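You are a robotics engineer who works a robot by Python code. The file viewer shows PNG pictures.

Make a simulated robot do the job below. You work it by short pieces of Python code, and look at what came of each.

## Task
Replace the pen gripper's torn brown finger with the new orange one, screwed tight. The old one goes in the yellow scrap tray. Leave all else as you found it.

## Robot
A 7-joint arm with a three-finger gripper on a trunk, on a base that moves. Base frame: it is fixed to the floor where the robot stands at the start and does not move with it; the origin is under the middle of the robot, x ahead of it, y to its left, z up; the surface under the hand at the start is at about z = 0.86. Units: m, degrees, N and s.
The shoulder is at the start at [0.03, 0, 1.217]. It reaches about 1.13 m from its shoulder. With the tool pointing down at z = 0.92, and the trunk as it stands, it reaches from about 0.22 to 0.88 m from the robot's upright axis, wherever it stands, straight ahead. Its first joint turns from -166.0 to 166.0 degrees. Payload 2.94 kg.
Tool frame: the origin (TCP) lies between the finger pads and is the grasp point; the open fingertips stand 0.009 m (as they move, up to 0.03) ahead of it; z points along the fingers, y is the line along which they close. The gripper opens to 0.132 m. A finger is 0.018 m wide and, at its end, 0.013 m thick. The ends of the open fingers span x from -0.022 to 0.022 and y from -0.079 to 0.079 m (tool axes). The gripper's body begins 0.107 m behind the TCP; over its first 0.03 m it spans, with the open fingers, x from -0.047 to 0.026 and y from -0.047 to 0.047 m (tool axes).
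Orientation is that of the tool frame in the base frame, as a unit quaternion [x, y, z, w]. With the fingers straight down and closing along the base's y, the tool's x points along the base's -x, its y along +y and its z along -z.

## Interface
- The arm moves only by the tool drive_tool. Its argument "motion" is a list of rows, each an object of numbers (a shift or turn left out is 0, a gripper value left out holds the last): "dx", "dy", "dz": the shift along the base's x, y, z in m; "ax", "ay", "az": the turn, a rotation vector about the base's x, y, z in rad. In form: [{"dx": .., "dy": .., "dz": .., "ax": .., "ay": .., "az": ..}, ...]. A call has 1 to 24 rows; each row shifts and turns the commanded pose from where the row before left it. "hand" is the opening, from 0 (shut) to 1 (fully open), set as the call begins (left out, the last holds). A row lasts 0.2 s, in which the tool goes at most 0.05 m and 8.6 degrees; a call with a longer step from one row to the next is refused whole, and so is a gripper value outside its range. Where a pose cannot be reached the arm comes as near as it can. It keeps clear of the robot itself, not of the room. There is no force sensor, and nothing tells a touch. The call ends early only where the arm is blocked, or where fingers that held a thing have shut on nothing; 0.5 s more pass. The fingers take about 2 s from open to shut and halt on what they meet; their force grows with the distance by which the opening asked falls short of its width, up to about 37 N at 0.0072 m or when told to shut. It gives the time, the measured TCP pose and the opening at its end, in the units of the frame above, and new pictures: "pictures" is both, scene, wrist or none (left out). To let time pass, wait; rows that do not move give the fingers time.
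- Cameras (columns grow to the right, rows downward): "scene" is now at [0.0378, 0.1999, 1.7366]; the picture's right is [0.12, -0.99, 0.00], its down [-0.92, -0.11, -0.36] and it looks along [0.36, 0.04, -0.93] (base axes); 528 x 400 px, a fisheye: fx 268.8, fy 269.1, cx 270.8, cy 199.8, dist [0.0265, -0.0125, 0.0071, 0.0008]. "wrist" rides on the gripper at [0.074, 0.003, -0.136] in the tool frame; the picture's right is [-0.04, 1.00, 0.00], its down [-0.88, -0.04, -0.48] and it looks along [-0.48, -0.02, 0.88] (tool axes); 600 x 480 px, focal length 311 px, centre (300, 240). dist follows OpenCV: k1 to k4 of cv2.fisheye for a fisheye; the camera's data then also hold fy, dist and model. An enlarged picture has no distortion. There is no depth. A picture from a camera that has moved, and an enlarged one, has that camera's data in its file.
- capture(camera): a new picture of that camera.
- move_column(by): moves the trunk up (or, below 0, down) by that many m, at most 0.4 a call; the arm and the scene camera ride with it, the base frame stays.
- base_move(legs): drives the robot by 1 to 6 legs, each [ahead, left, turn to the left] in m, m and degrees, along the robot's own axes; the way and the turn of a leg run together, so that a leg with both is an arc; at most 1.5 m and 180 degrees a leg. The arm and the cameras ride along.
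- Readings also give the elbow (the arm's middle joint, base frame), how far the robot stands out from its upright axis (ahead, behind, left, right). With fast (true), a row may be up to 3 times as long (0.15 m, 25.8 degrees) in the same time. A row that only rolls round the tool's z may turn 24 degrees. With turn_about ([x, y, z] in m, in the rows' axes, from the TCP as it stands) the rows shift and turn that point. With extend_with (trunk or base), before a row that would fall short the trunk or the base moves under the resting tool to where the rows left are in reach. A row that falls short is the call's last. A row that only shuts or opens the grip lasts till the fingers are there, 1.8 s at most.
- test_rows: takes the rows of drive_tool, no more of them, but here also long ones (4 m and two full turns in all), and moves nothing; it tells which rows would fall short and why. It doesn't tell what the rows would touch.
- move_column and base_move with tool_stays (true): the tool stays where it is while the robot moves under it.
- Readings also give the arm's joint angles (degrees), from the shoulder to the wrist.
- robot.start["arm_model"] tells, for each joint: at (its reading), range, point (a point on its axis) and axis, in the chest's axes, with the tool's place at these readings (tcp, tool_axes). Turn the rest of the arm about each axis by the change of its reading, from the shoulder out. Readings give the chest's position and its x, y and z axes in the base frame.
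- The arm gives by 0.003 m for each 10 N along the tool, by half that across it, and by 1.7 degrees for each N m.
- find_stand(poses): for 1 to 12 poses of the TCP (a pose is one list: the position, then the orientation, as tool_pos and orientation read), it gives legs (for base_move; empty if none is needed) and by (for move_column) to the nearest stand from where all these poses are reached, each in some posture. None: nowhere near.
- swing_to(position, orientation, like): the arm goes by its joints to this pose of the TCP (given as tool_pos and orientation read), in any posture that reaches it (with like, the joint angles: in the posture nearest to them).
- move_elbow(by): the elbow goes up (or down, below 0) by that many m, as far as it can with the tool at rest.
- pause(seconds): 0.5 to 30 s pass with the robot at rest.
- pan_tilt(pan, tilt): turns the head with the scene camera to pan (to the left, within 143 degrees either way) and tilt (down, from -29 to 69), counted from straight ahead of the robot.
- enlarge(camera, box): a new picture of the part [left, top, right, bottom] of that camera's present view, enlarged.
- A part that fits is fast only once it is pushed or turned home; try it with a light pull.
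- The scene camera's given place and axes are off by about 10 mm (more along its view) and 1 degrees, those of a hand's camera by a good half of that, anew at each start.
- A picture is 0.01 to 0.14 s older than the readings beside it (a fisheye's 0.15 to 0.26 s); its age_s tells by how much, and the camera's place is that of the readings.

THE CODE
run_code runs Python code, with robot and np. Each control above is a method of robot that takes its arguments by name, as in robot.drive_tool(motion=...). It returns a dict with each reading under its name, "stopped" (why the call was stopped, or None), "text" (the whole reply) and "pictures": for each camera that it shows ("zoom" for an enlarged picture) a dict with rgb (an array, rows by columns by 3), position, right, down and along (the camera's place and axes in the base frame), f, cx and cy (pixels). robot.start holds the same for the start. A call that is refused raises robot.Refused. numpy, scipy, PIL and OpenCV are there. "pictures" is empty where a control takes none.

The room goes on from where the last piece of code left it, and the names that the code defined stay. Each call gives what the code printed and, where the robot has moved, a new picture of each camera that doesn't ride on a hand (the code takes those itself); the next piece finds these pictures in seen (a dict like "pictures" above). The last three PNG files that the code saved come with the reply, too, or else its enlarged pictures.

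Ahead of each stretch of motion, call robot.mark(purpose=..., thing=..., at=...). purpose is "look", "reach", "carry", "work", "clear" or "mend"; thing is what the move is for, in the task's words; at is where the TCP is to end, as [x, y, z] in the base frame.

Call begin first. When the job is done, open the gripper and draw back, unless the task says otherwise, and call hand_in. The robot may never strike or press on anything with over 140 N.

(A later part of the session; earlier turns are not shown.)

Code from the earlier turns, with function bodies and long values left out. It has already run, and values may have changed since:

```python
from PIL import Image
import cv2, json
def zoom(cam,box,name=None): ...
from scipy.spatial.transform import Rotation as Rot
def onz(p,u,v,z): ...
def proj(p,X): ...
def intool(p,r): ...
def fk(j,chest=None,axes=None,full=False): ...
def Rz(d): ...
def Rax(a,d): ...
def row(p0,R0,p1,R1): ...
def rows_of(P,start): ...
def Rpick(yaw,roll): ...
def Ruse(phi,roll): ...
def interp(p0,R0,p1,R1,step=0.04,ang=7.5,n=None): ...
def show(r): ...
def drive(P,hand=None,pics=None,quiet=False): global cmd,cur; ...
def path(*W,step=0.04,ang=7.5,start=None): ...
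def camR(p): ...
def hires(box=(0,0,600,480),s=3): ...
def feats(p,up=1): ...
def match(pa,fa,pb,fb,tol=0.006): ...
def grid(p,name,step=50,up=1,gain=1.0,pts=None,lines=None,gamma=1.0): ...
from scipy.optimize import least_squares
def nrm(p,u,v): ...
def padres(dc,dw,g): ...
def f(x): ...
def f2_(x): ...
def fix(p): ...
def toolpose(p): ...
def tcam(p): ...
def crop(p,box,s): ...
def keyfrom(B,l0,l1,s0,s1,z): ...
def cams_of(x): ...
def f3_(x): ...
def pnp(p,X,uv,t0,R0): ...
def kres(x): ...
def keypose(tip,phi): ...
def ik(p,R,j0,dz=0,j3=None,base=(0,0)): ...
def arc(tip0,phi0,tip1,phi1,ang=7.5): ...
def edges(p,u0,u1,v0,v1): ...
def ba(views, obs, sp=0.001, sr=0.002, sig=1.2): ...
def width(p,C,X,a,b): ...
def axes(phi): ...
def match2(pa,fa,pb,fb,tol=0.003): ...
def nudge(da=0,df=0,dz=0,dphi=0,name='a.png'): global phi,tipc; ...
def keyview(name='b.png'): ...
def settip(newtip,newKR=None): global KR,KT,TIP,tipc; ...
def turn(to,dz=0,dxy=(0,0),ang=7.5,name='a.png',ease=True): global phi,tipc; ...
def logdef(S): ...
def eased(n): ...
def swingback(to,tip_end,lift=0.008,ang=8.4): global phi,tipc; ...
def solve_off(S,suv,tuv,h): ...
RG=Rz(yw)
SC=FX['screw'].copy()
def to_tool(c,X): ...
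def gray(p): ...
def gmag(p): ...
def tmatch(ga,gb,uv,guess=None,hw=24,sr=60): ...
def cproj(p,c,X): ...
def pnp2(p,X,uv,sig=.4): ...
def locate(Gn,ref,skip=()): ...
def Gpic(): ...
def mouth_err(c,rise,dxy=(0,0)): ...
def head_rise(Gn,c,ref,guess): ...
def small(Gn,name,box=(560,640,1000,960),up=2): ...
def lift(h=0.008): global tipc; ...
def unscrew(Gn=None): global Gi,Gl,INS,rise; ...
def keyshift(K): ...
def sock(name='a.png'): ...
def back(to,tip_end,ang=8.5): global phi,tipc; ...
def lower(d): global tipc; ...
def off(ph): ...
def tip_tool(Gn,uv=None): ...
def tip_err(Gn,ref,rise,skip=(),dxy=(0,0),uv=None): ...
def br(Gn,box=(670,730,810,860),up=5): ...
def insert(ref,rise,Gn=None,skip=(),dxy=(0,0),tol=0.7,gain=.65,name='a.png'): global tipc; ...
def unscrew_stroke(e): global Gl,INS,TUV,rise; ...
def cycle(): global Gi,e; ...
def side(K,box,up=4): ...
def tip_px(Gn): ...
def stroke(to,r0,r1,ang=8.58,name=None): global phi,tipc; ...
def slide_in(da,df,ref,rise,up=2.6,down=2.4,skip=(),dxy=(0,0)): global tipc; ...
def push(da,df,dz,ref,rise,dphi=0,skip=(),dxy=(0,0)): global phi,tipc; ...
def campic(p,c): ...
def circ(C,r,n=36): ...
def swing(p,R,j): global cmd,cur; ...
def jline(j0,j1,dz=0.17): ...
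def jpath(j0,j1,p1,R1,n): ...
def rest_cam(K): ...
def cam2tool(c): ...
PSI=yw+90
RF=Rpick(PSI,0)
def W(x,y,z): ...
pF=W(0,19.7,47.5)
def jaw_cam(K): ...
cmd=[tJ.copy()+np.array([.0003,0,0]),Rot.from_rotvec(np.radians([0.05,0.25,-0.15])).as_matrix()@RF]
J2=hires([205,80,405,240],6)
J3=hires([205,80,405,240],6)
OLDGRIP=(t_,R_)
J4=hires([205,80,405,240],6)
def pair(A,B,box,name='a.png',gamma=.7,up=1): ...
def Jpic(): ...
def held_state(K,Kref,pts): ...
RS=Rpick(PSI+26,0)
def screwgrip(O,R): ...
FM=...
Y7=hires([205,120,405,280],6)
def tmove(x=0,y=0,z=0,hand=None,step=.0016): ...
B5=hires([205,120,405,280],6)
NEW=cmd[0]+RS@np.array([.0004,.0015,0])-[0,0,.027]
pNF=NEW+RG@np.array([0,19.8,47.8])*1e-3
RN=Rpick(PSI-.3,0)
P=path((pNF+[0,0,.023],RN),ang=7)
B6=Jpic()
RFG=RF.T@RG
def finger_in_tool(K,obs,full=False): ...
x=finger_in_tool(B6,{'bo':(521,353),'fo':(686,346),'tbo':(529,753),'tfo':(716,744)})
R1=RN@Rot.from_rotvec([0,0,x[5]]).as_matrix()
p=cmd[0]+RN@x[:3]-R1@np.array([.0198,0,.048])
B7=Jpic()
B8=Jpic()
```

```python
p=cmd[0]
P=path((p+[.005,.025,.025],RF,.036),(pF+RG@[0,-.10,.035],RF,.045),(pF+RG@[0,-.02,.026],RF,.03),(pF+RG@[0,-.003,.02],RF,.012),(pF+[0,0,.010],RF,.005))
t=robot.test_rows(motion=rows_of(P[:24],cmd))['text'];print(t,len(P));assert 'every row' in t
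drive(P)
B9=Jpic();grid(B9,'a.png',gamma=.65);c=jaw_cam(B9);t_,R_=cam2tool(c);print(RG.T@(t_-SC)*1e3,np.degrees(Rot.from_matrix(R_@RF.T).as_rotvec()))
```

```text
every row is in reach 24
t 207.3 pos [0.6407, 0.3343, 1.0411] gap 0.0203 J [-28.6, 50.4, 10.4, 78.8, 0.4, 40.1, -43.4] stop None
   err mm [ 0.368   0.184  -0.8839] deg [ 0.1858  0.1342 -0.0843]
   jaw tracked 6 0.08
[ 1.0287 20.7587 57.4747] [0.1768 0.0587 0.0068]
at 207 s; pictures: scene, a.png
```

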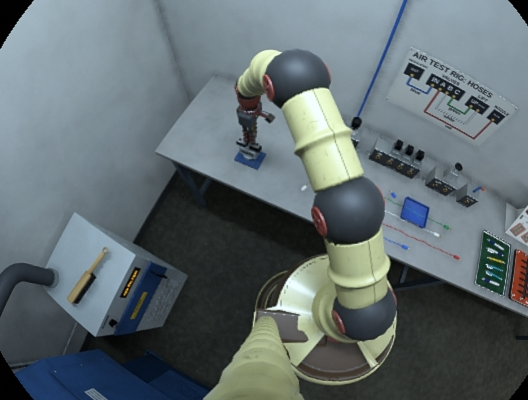

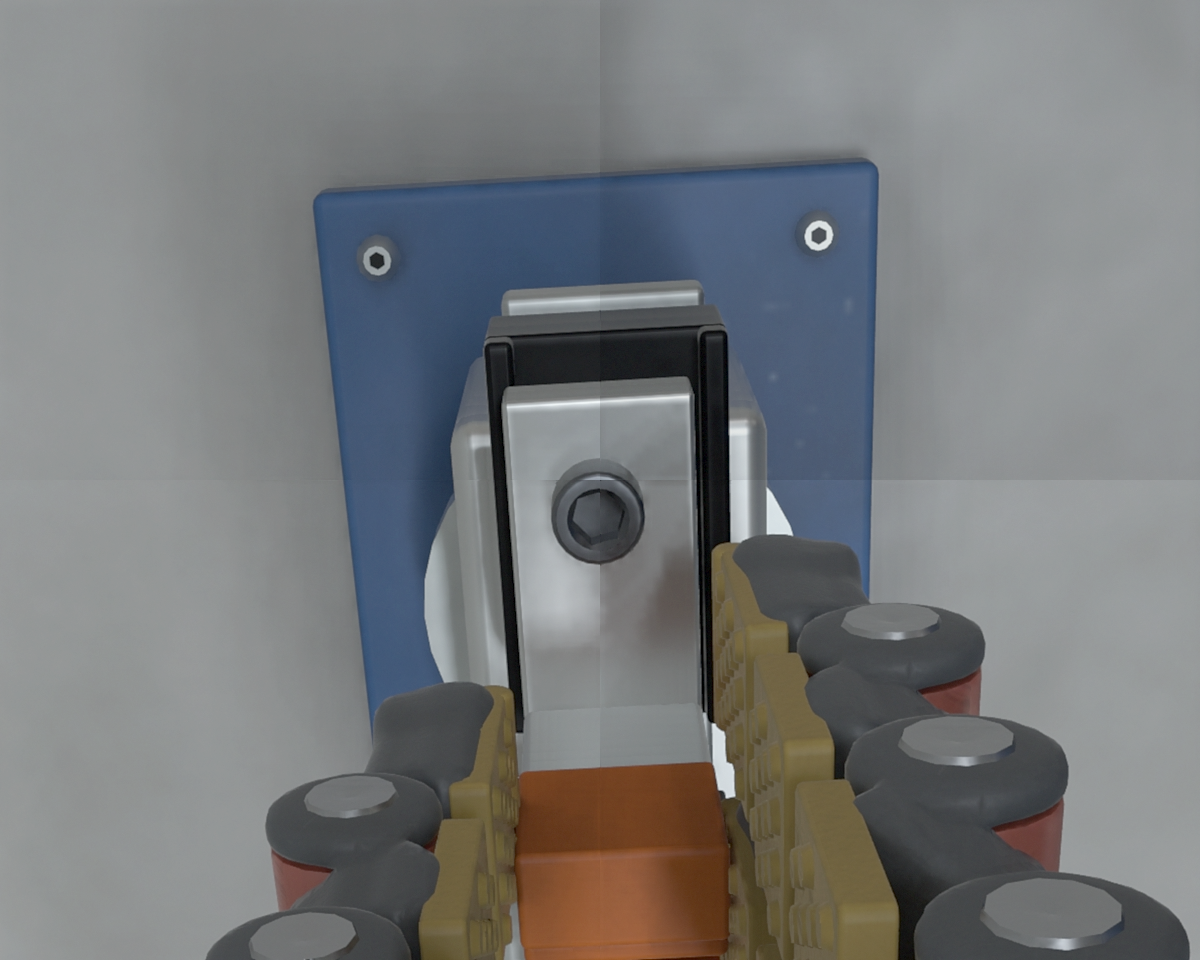

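```python
def foot_pose(K,c,uvs,h):
    Pq=campic(K,c);X=np.array([RG.T@(onz(Pq,*u,SC[2]+(h-6.08)*1e-3)-SC)*1e3 for u in uvs]);m0,m1=X[:2].mean(0),X[2:].mean(0)
    a1=np.degrees(np.arctan2(-(m1-m0)[0],(m1-m0)[1]));a2=np.degrees(np.arctan2((X[0]-X[1])[1],(X[0]-X[1])[0]));o=m0+(m1-m0)/np.linalg.norm(m1-m0)*11.5
    print('   hole at',o[:2].round(2),'yaw',round(a1,2),round(a2,2),'w',np.linalg.norm(X[0]-X[1]).round(2),'l',np.linalg.norm(m1-m0).round(2));return o[:2],(2*a1+a2)/3
foot_pose(J2,jaw_cam(J2),[(514,391),(699,384),(525,701),(707,695)],0)
NUV=[(506,404),(691,395),(525,711),(707,704)]
o,a=foot_pose(B9,c,NUV,9.3)
print('screw head',RG.T@(onz(campic(B9,c),598,518,SC[2]+.0093)-SC)*1e3)
R1=Rz(-a)@cmd[1];hole=cmd[0]+cmd[1]@[.0195,0,0];p=hole-RG@np.r_[o,0]*.8e-3-R1@[.0195,0,0]
drive([(p-[0,0,z],R1) for z in(.002,.004,.0048,.0048)])
B10=Jpic();c=jaw_cam(B10);t_,R_=cam2tool(c);h=(t_-SC)[2]*1e3-48.15;print(h,held_state(B10,B9,[((598,518),52),((506,404),14),((691,395),14)]));o,a=foot_pose(B10,c,NUV,h);pair(J4,B10,(380,260,880,960))
```

```text
jaw tracked 7 0.08
   hole at [-0.1  -0.01] yaw -0.27 -0.42 w 19.08 l 33.85
   hole at [1.02 1.48] yaw 0.74 -0.26 w 19.16 l 33.84
screw head [1.7618 0.6887 9.3   ]
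t 208.1 pos [0.6409, 0.3329, 1.0345] gap 0.0203 J [-28.5, 50.6, 10.6, 78.8, 0.2, 39.6, -43.2] stop None
   err mm [ 1.5835 -0.3015 -2.6839] deg [-0.0668  0.0931  0.319 ]
   jaw tracked 6 0.06
3.9771399713535445 [array([12.8,  7.1]), array([1.3, 2.4]), array([-0.2,  1.9])]
   hole at [ 0.61 -0.23] yaw 0.72 -0.26 w 19.16 l 33.83
at 208 s; pictures: scene, a.png
```

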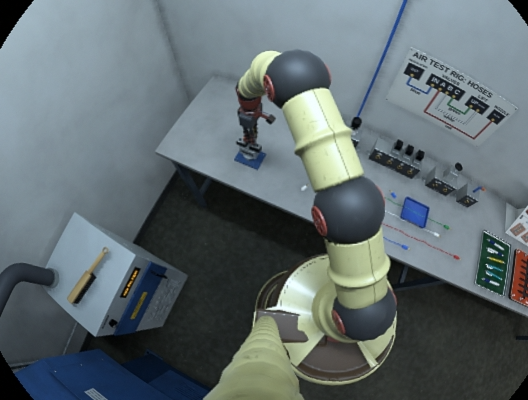

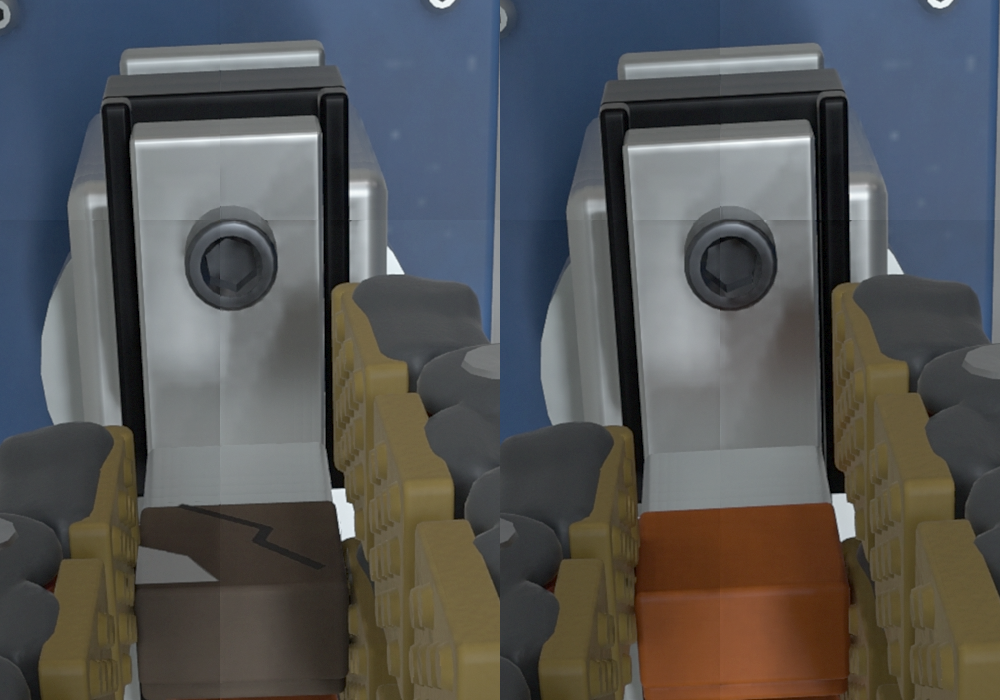

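```python
R1=Rz(-.65)@cmd[1];hole=cmd[0]+cmd[1]@[.0195,0,0];p=hole-RG@np.r_[.5,0,0]*1e-3-R1@[.0195,0,0]
drive([(p-[0,0,z],R1) for z in(0,.0008,.002,.0033,.0033)])
def foot_now(K,Kref,uv):
    ga,gb=gray(Kref),gray(K);out=[]
    for u in uv:
        v,s=tmatch(ga,gb,u,hw=14,sr=12);out.append(v if v is not None and s>.7 else np.array(u,float))
    return out
B11=Jpic();c=jaw_cam(B11);t_,R_=cam2tool(c);h=(t_-SC)[2]*1e3-48.15;uv=foot_now(B11,B9,NUV);print(h,np.round(uv,1).tolist(),held_state(B11,B9,[((598,518),52)]));o,a=foot_pose(B11,c,uv,max(h,0));pair(J3,B11,(380,260,880,960))
sB=zoom('scene',[226,122,270,166]);q=dict(sB);q['rgb']=sB['rgb'][190:370,160:400];grid(q,'b.png',gamma=.6,up=4)
```

```text
t 209.2 pos [0.6413, 0.3331, 1.0343] gap 0.0203 J [-28.6, 50.9, 10.6, 78.5, 0.0, 39.8, -42.3] stop None
   err mm [ 2.2491 -0.1864  0.4161] deg [-0.0662  0.0935  0.2364]
   jaw tracked 6 0.13
3.733748734825042 [[507.79998779296875, 404.79998779296875], [692.4000244140625, 396.29998779296875], [525.5999755859375, 713.2000122070312], [707.2999877929688, 715.2000122070312]] [array([12.2,  7.1])]
   hole at [0.62 0.09] yaw -0.25 -1.15 w 19.13 l 34.49
at 209 s; pictures: scene, a.png, b.png
```

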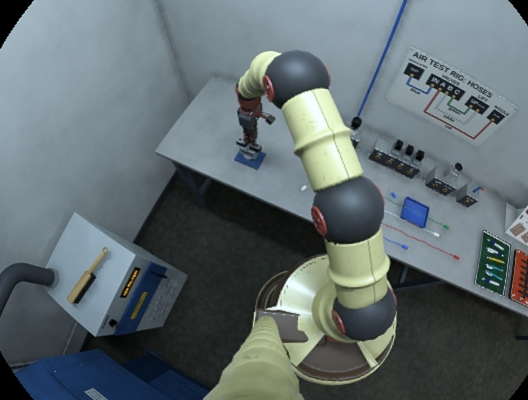

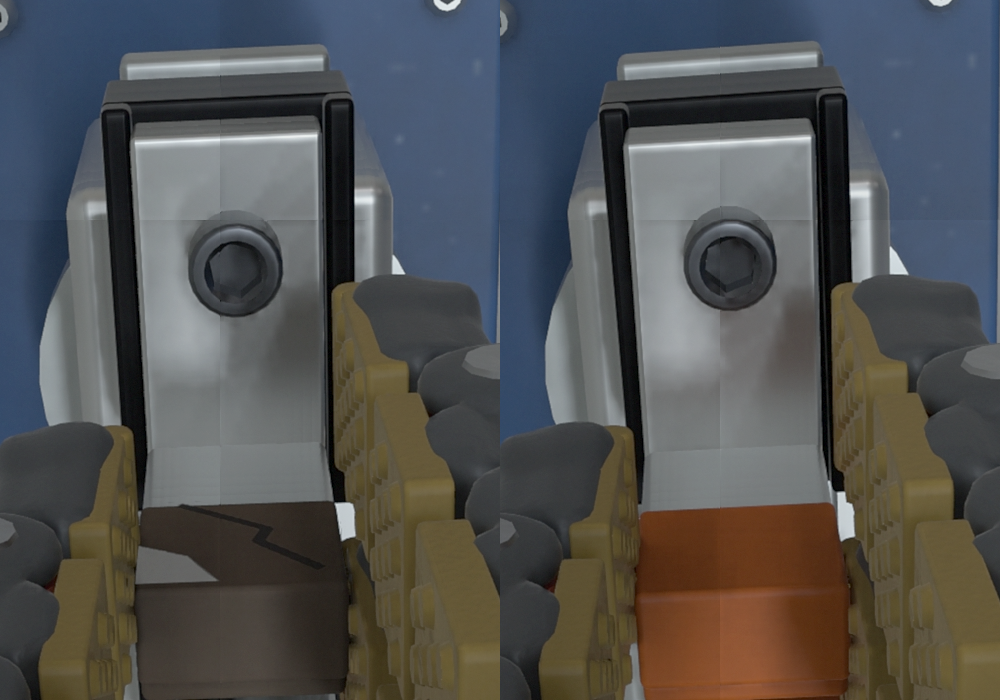

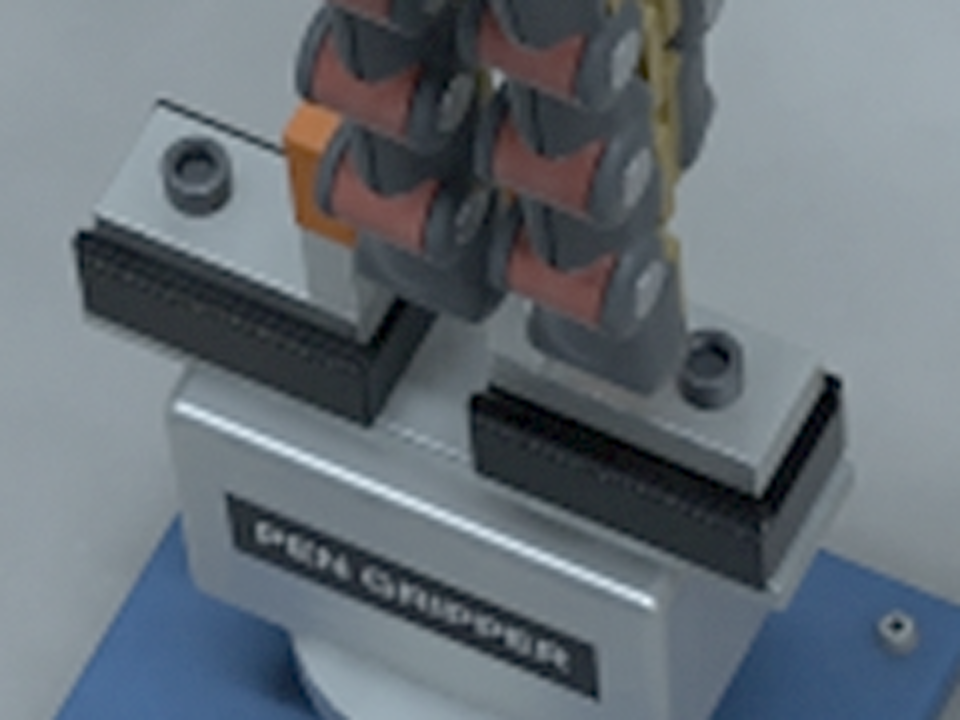

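```python
def foot_meas(name='a.png'):
    K=Jpic();c=jaw_cam(K);t_,R_=cam2tool(c);h=(t_-SC)[2]*1e3-48.6;uv=foot_now(K,B9,NUV[:3]);uv.append(uv[2]+np.array(NUV[3])-NUV[2])
    print('h',round(h,2),np.round(np.array(uv)-NUV,1).tolist(),held_state(K,B9,[((598,518),52)]));o,a=foot_pose(K,c,uv,max(h,0));pair(J3,K,(380,260,880,960),name);return o,a,h,K,c
robot.mark(purpose='mend',thing='new orange finger into the channel',at=pF.tolist())
p=cmd[0];drive([(p+[0,0,z],cmd[1]) for z in(.0025,.0045,.0045)])
o,a,h,B12,c=foot_meas()
```

```text
t 210.0 pos [0.6392, 0.3334, 1.0377] gap 0.0203 J [-28.6, 50.4, 10.6, 78.9, 0.1, 39.9, -42.4] stop None
   err mm [ 0.1491  0.1136 -0.6839] deg [-0.0662  0.0935  0.2364]
   jaw tracked 6 0.1
h 6.29 [[1.8, 0.7], [1.5, 1.2], [0.6, 2.1], [0.6, 2.1]] [array([10. ,  7.5])]
   hole at [-0.67 -0.45] yaw -0.18 -1.16 w 19.19 l 34.03
at 210 s; pictures: scene, a.png
```

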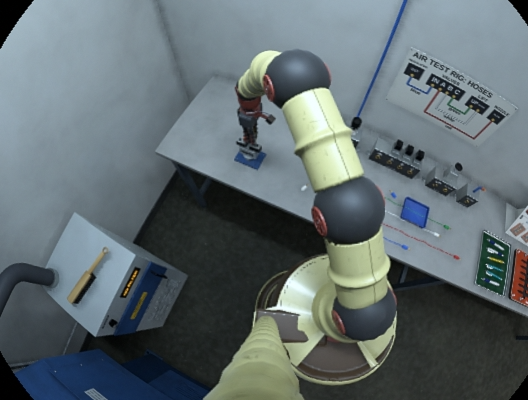

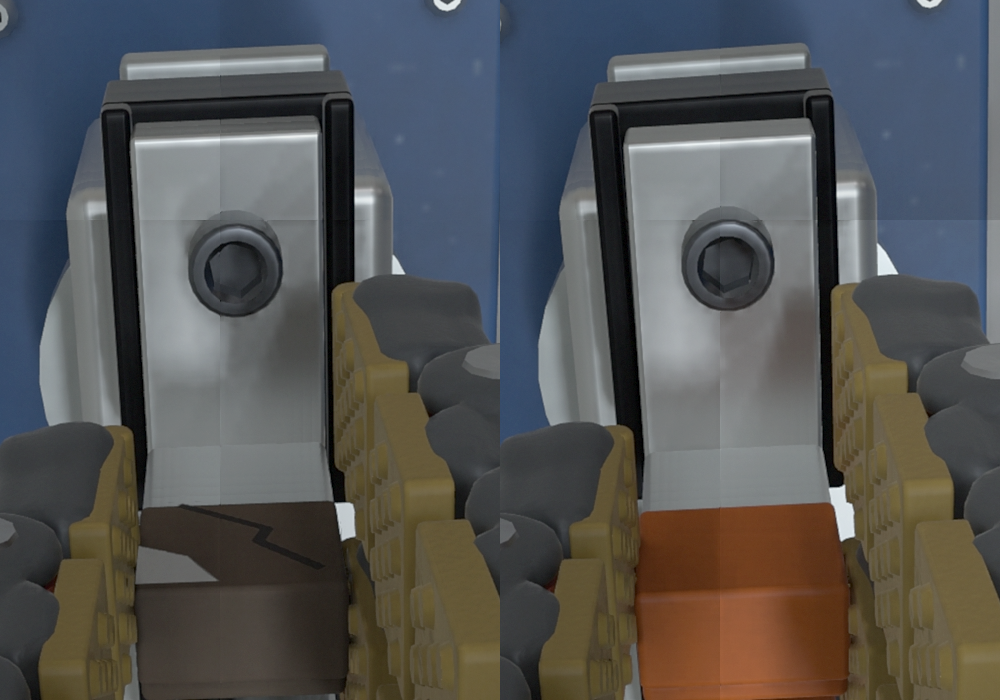

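```python
def fmove(dx,dy,dz,dyaw=0,n=2):
    R1=Rz(dyaw)@cmd[1];p=cmd[0]+(cmd[1]-R1)@[.0195,0,0]+RG@np.array([dx,dy,0])*1e-3
    drive([(p+[0,0,dz*1e-3*k/n],R1) for k in list(range(1,n+1))+[n]],quiet=True)
fmove(.35,.25,-1.7);o,a,h,B13,c=foot_meas()
```

```text
jaw tracked 6 0.11
h 4.48 [[1.9, 0.7], [1.5, 1.2], [0.6, 2.0], [0.6, 2.0]] [array([6.5, 8.4])]
   hole at [0.02 0.02] yaw -0.21 -1.19 w 19.18 l 34.02
at 211 s; pictures: scene, a.png
```

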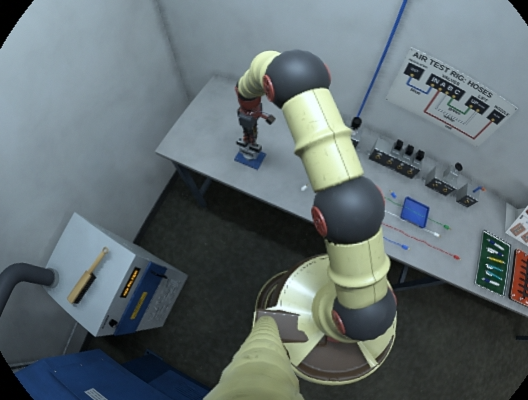

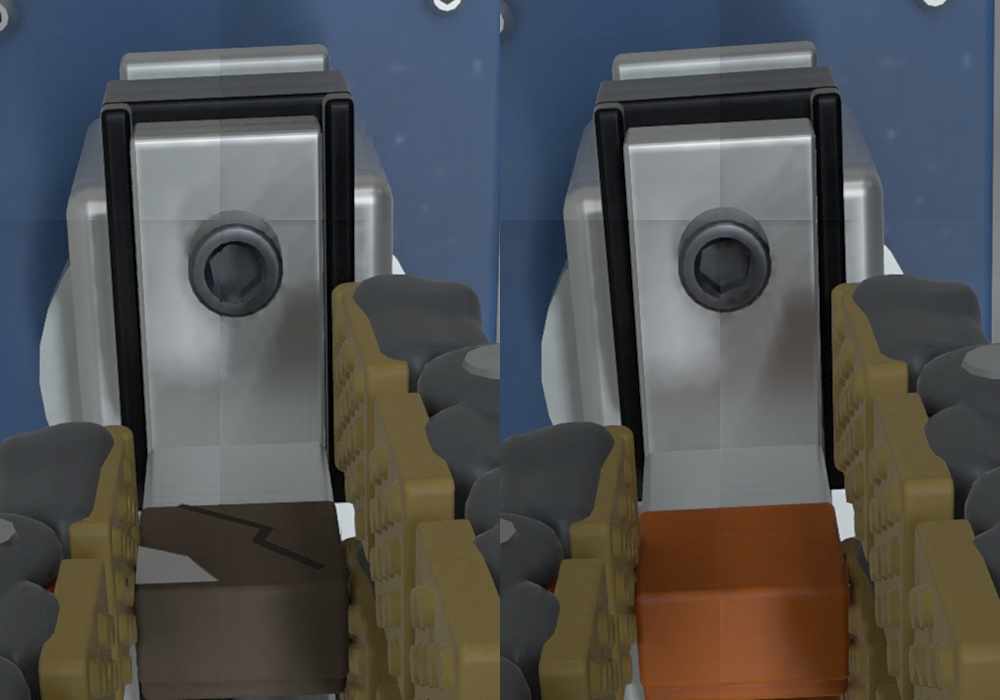

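```python
robot.mark(purpose='carry',thing='new orange finger into the channel',at=pF.tolist())
fmove(-.05,0,-4.3,n=3);o,a,h,B14,c=foot_meas()
sB=zoom('scene',[226,122,270,166]);q=dict(sB);q['rgb']=sB['rgb'][190:370,160:400];grid(q,'b.png',gamma=.6,up=3)
```

```text
jaw tracked 6 0.13
h 3.24 [[2.1, 0.3], [1.8, 1.0], [0.7, 1.7], [0.7, 1.7]] [array([9.1, 6.3])]
   hole at [0.43 0.32] yaw -0.22 -1.18 w 19.18 l 34.01
at 212 s; pictures: scene, a.png, b.png
```

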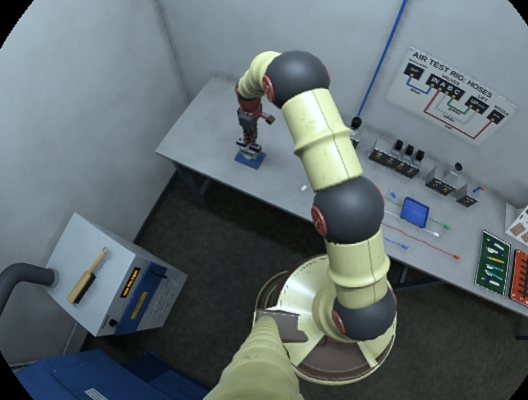

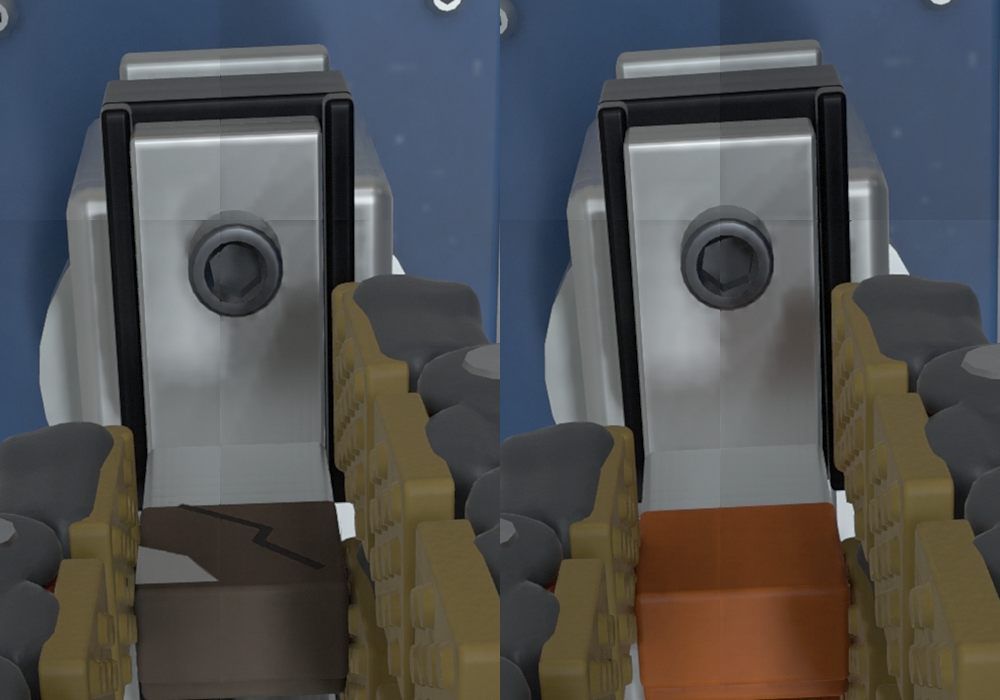

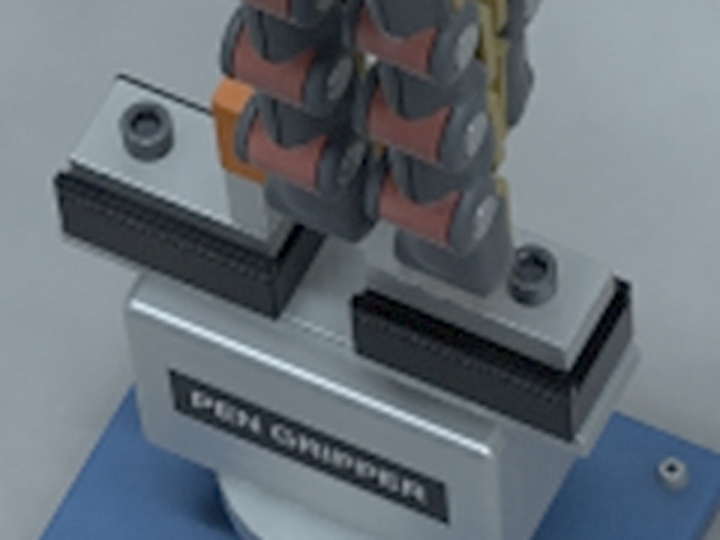

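```python
robot.mark(purpose='mend',thing='new orange finger into the channel',at=pF.tolist())
p,R1=cmd
drive([(p+RG@np.array(d)*1e-3,R1) for d in[(-.1,0,1.9),(-.5,-.1,2.0),(-.85,-.15,1.8),(-.85,-.15,1.2),(-.6,-.15,.4),(-.6,-.15,.4)]],quiet=True)
o,a,h,B15,c=foot_meas()
```

```text
jaw tracked 6 0.1
h 3.22 [[2.2, 0.1], [1.9, 0.9], [0.7, 1.6], [0.7, 1.6]] [array([9.7, 5.9])]
   hole at [0.45 0.4 ] yaw -0.25 -1.21 w 19.18 l 34.01
at 213 s; pictures: scene, a.png
```

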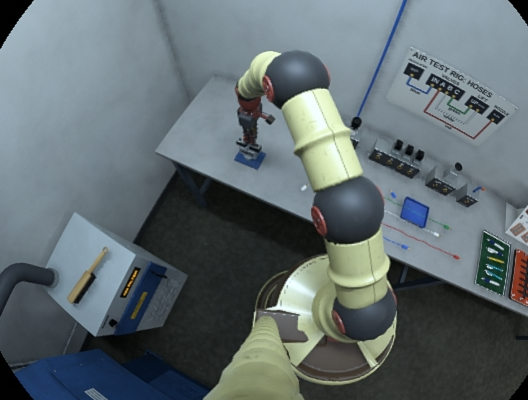

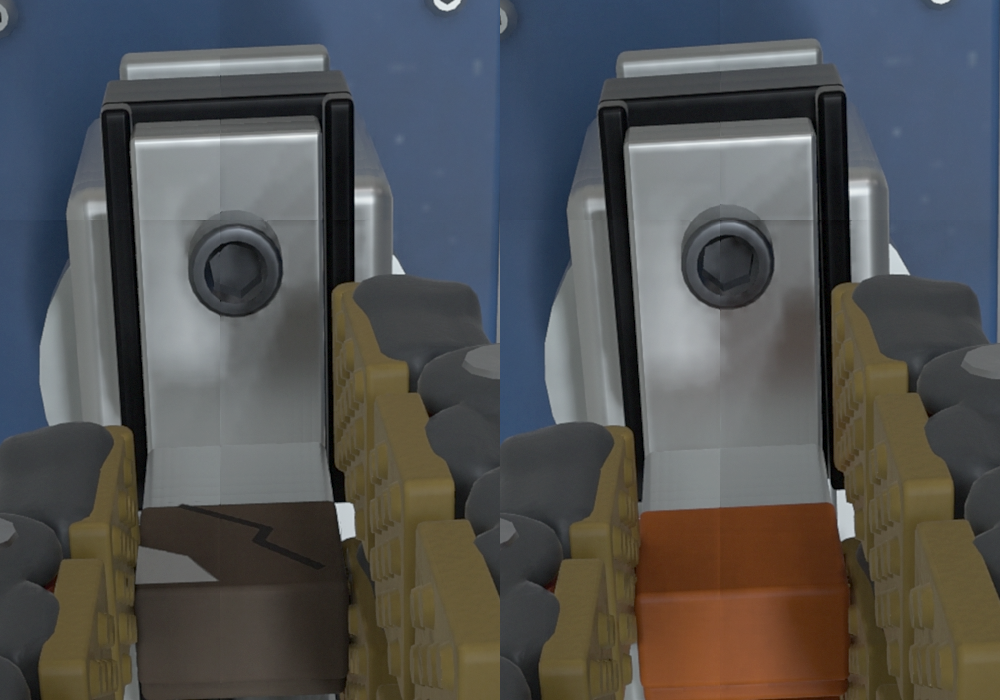

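```python
fmove(0,0,2.7,n=3);o,a,h,B16,c=foot_meas()
Z=zoom('wrist',[278,130,338,178]);grid(Z,'b.png',gamma=.45,up=2)
```

```text
jaw tracked 6 0.14
h 3.29 [[2.2, 0.1], [1.9, 0.8], [0.7, 1.6], [0.7, 1.6]] [array([10.7,  5.2])]
   hole at [ 0.35 -0.15] yaw -0.26 -1.21 w 19.18 l 34.03
at 214 s; pictures: scene, a.png, b.png
```

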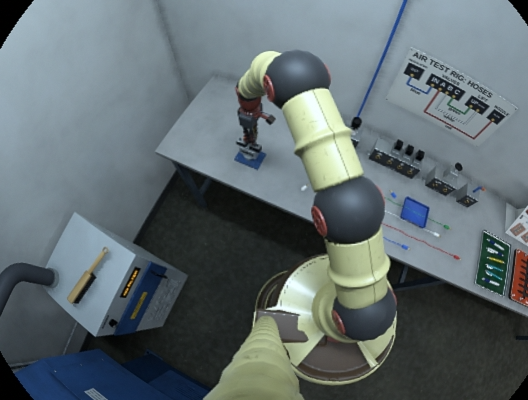

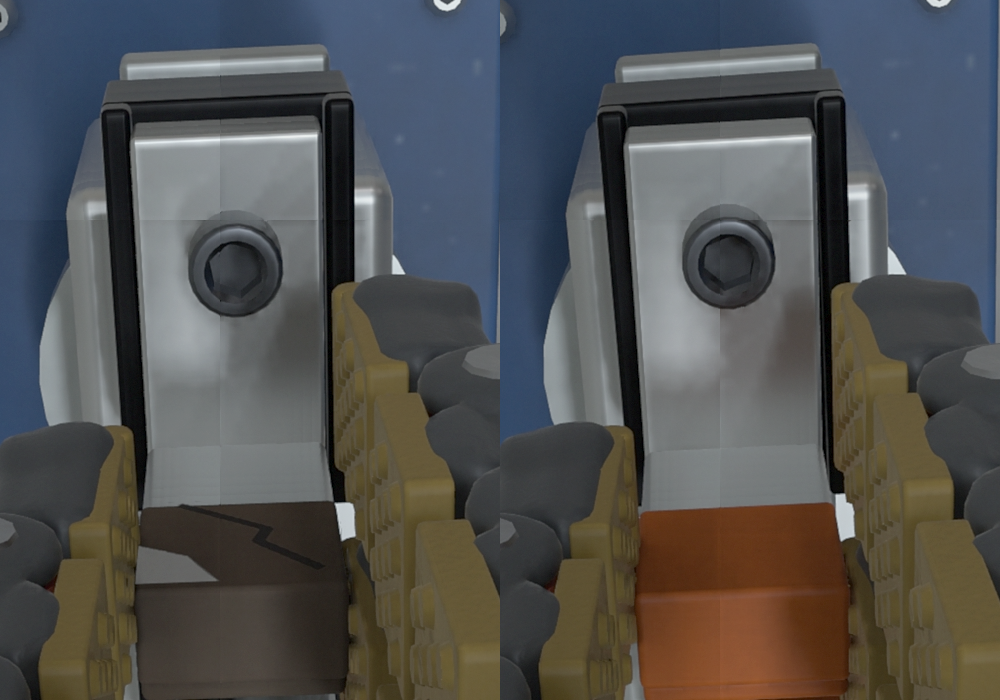

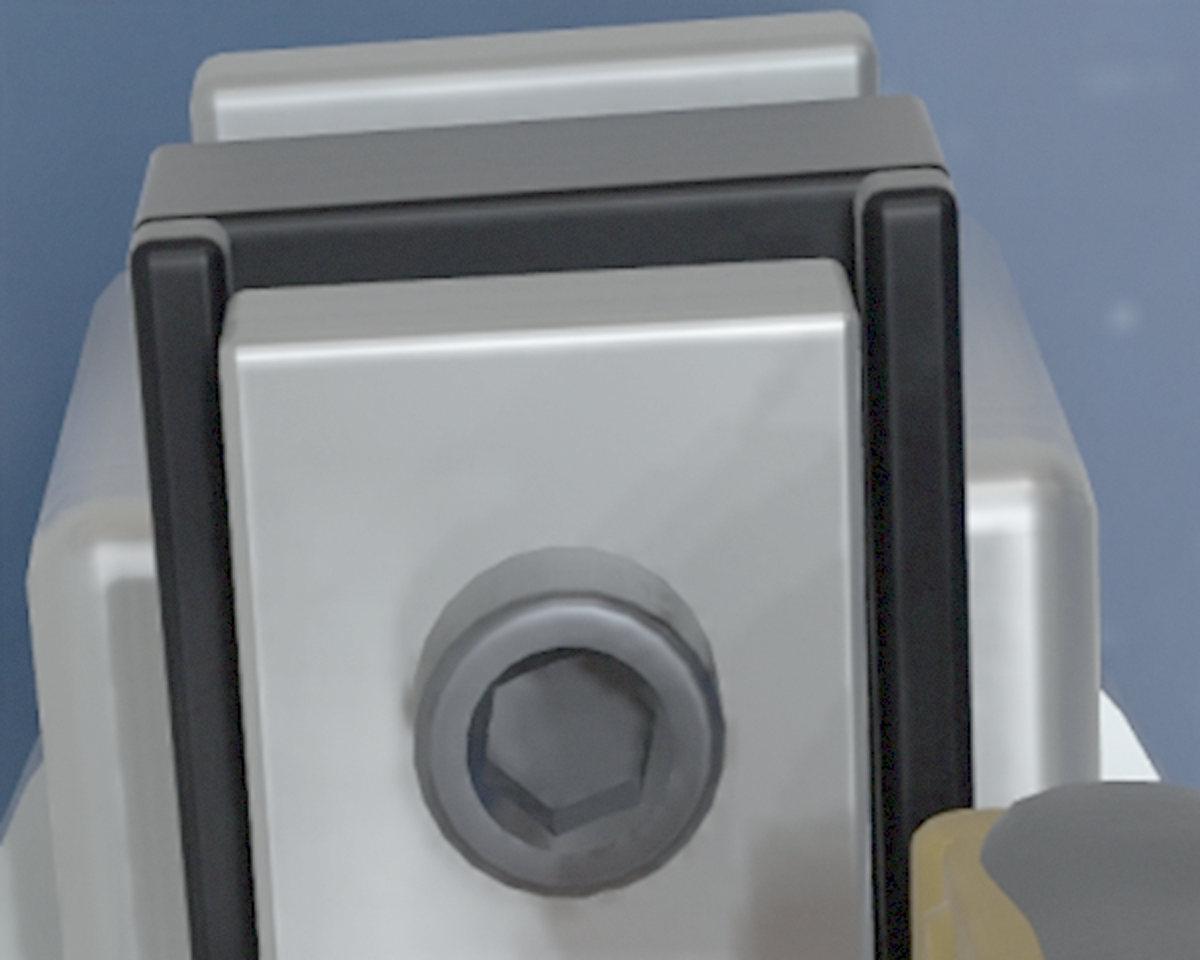

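```python
p,R1=cmd
drive([(p+RG@np.array(d)*1e-3,R1) for d in[(-.25,0,0),(-.45,0,0),(-.45,0,-.3),(-.45,0,-.6)]],quiet=True)
o,a,h,B17,c=foot_meas()
```

```text
jaw tracked 6 0.08
h 3.3 [[2.2, 0.1], [1.9, 0.9], [0.7, 1.4], [0.7, 1.4]] [array([10.3,  5.3])]
   hole at [0.07 0.53] yaw -0.26 -1.23 w 19.19 l 33.99
at 215 s; pictures: scene, a.png
```

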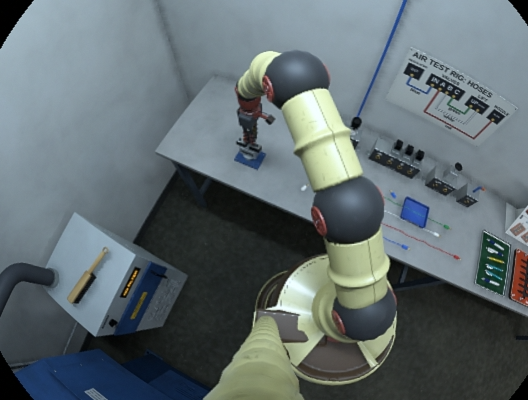

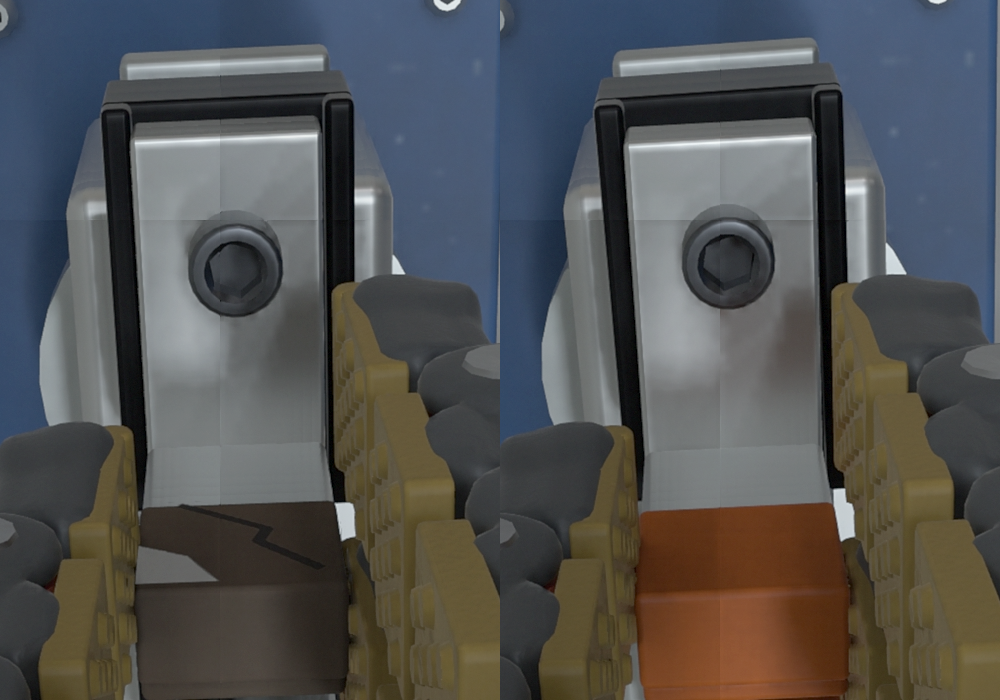

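```python
def rectify(K,c,z,box=(-16,16,-16,34),s=20):
    xs,ys=np.meshgrid(np.arange(box[1],box[0],-1/s)-.5/s,np.arange(box[2],box[3],1/s)+.5/s);X=SC+np.stack([xs,ys,np.full_like(xs,z)],-1)@RG.T*1e-3
    q=(X-c[0])@c[1];u=K['cx']+K['f']*q[...,0]/q[...,2]-.5;v=K['cy']+K['f']*q[...,1]/q[...,2]-.5
    return cv2.remap(K['rgb'],u.astype(np.float32),v.astype(np.float32),cv2.INTER_CUBIC)
def foot_edges(K,c,h):
    im=rectify(K,c,h-6.3).astype(float).mean(2);out=[]
    for y in(-9,-3,3,9,15,19):
        r_=im[int((y+16)*20)-10:int((y+16)*20)+10].mean(0);d=np.diff(np.log(r_+10));i=100+d[100:145].argmax();j=495+d[495:540].argmin()
        out.append((y,16-(i+1)/20,16-(j+1)/20))
    o=np.array(out);m=np.polyfit(o[:,0],(o[:,1]+o[:,2])/2,1);print('   centre x at -12,0,30:',np.polyval(m,[-12,0,30]).round(2),'width',(o[:,1]-o[:,2]).round(2))
    return m
cJ2=jaw_cam(J2);foot_edges(J2,cJ2,0);foot_edges(B17,c,3.3)
ims=[rectify(J2,cJ2,-6),rectify(B17,c,-2.8)];Image.fromarray(np.clip(255*(np.hstack(ims)/255.)**.5,0,255).astype(np.uint8)).save('a.png')
sB=zoom('scene',[226,122,270,166]);q=dict(sB);q['rgb']=sB['rgb'][240:350,270:390];grid(q,'b.png',gamma=.5,up=7)
x=finger_in_tool(B17,{'bo':(508.2,404.1),'fo':(692.9,395.9),'tbo':(517,855),'tfo':(728,847)},True);xo=finger_in_tool(J3,{'bo':(515,401),'fo':(700,394),'tbo':(517,843),'tfo':(727,838)},True)
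print(np.degrees(Rot.from_matrix(RG.T@cam2tool(c)[1]@Rot.from_rotvec(x[3:]).as_matrix()@RFG).as_rotvec()),np.degrees(Rot.from_matrix(RG.T@OLDGRIP[1]@Rot.from_rotvec(xo[3:]).as_matrix()@RFG).as_rotvec()))
```

```text
jaw tracked 7 0.08
   centre x at -12,0,30: [ 0.06  0.04 -0.01] width [20.1  20.15 20.1  20.1  20.1  20.1 ]
   centre x at -12,0,30: [0.08 0.24 0.64] width [20.2  20.2  20.15 20.3  20.1  20.15]
   finger origin [19.651  -0.0616 46.7542] rot [ 0.8545 -0.4187  0.8372] res 0.8
   finger origin [19.6867  0.51   48.0384] rot [ 0.081  -1.4802  1.2126] res 0.9
[ 0.3071 -0.8426 -1.5797] [ 1.4675 -0.1619 -0.7892]
at 215 s; pictures: a.png, b.png
```

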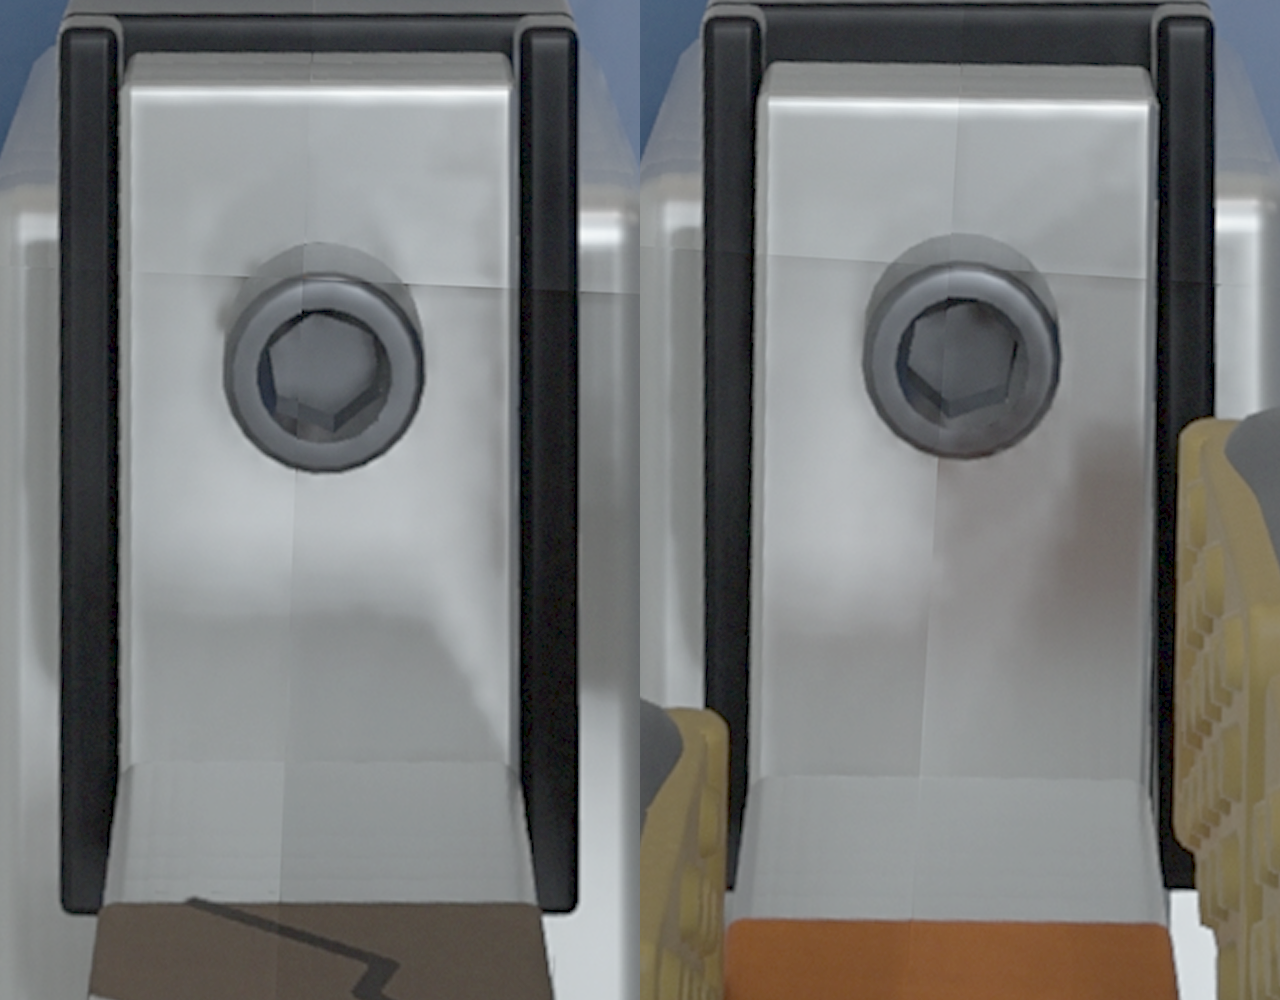

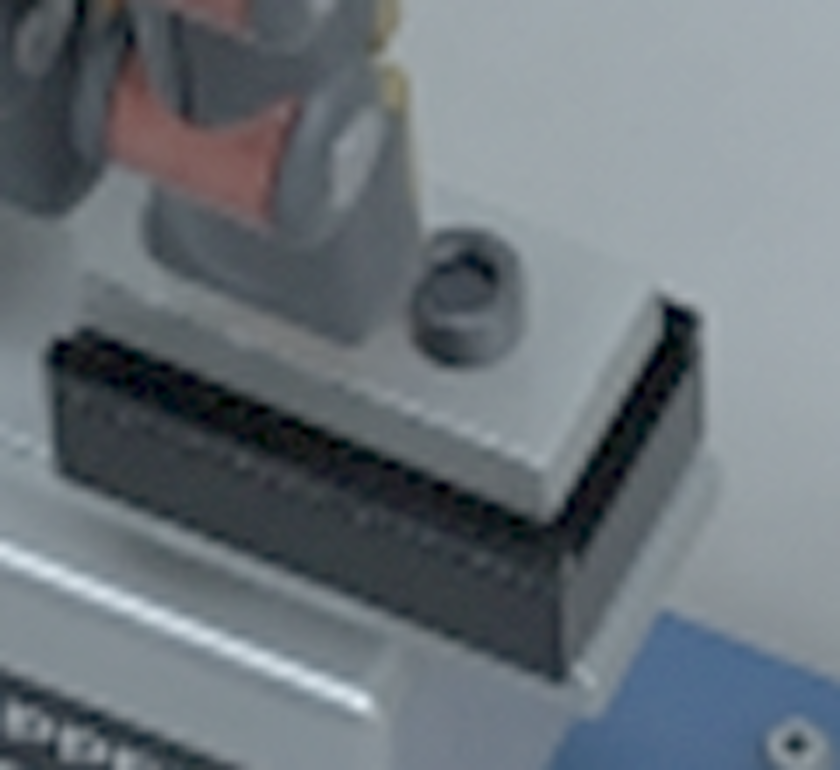

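```python
p,R0=cmd;piv=np.array([.0317,0,.062]);R1=Rz(.85)@Rax(RG[:,1],.6)@R0;p=p+(R0-R1)@piv
drive([(p+RG@np.array(d)*1e-3,R1) for d in[(0,-.2,.3),(0,-.3,.2),(0,-.3,-.3),(0,-.3,-.8)]],quiet=True)
o,a,h,B18,c=foot_meas();foot_edges(B18,c,max(h,0));
```

```text
jaw tracked 6 0.1
h 1.69 [[2.0, 0.1], [1.8, 0.9], [0.2, -3.7], [0.2, -3.7]] [array([8.1, 8.8])]
   hole at [-0.39  0.53] yaw 0.31 -0.72 w 19.18 l 33.43
   centre x at -12,0,30: [-0.1  -0.11 -0.14] width [20.4  20.4  20.35 20.3  20.3  20.25]
at 216 s; pictures: scene, a.png
```

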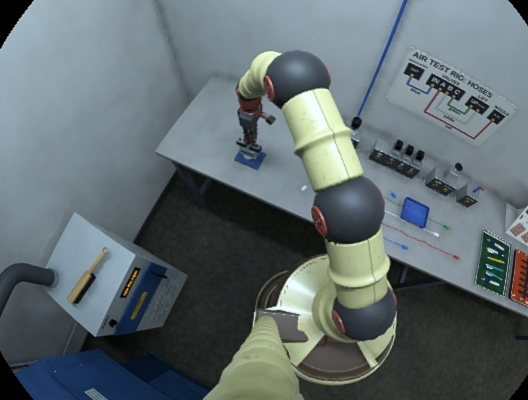

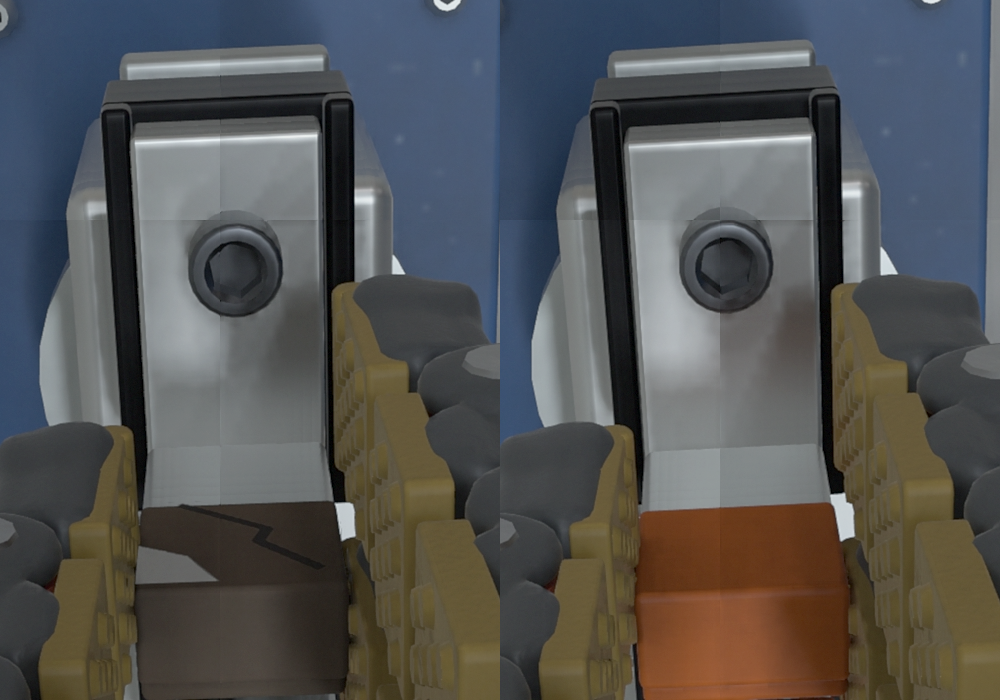

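```python
robot.mark(purpose='work',thing='new orange finger (seat it)',at=pF.tolist())
fmove(0,-.25,-2.6);o,a,h,B19,c=foot_meas();foot_edges(B19,c,0)
def cmp_rect(K,c,name='a.png'):
    ims=[rectify(J2,cJ2,-6),rectify(K,c,-6)];Image.fromarray(np.clip(255*(np.hstack(ims)/255.)**.6,0,255).astype(np.uint8)).save(name)
    hl=[np.argmax(cv2.GaussianBlur(i.astype(float).mean(2),(0,0),2)[60:130,200:440].mean(1)) for i in ims];print('   foot end shift mm',(hl[1]-hl[0])/20)
cmp_rect(B19,c)
```

```text
jaw tracked 6 0.1
h -0.53 [[2.3, 0.1], [1.8, 0.9], [0.2, -3.4], [0.2, -3.4]] [array([ 8.9, 22.7])]
   hole at [-0.39 -0.42] yaw 0.29 -0.72 w 19.1 l 33.35
   centre x at -12,0,30: [-0.18 -0.11  0.06] width [20.1  20.4  20.4  20.4  20.3  20.35]
   foot end shift mm -0.35
at 217 s; pictures: scene, a.png
```

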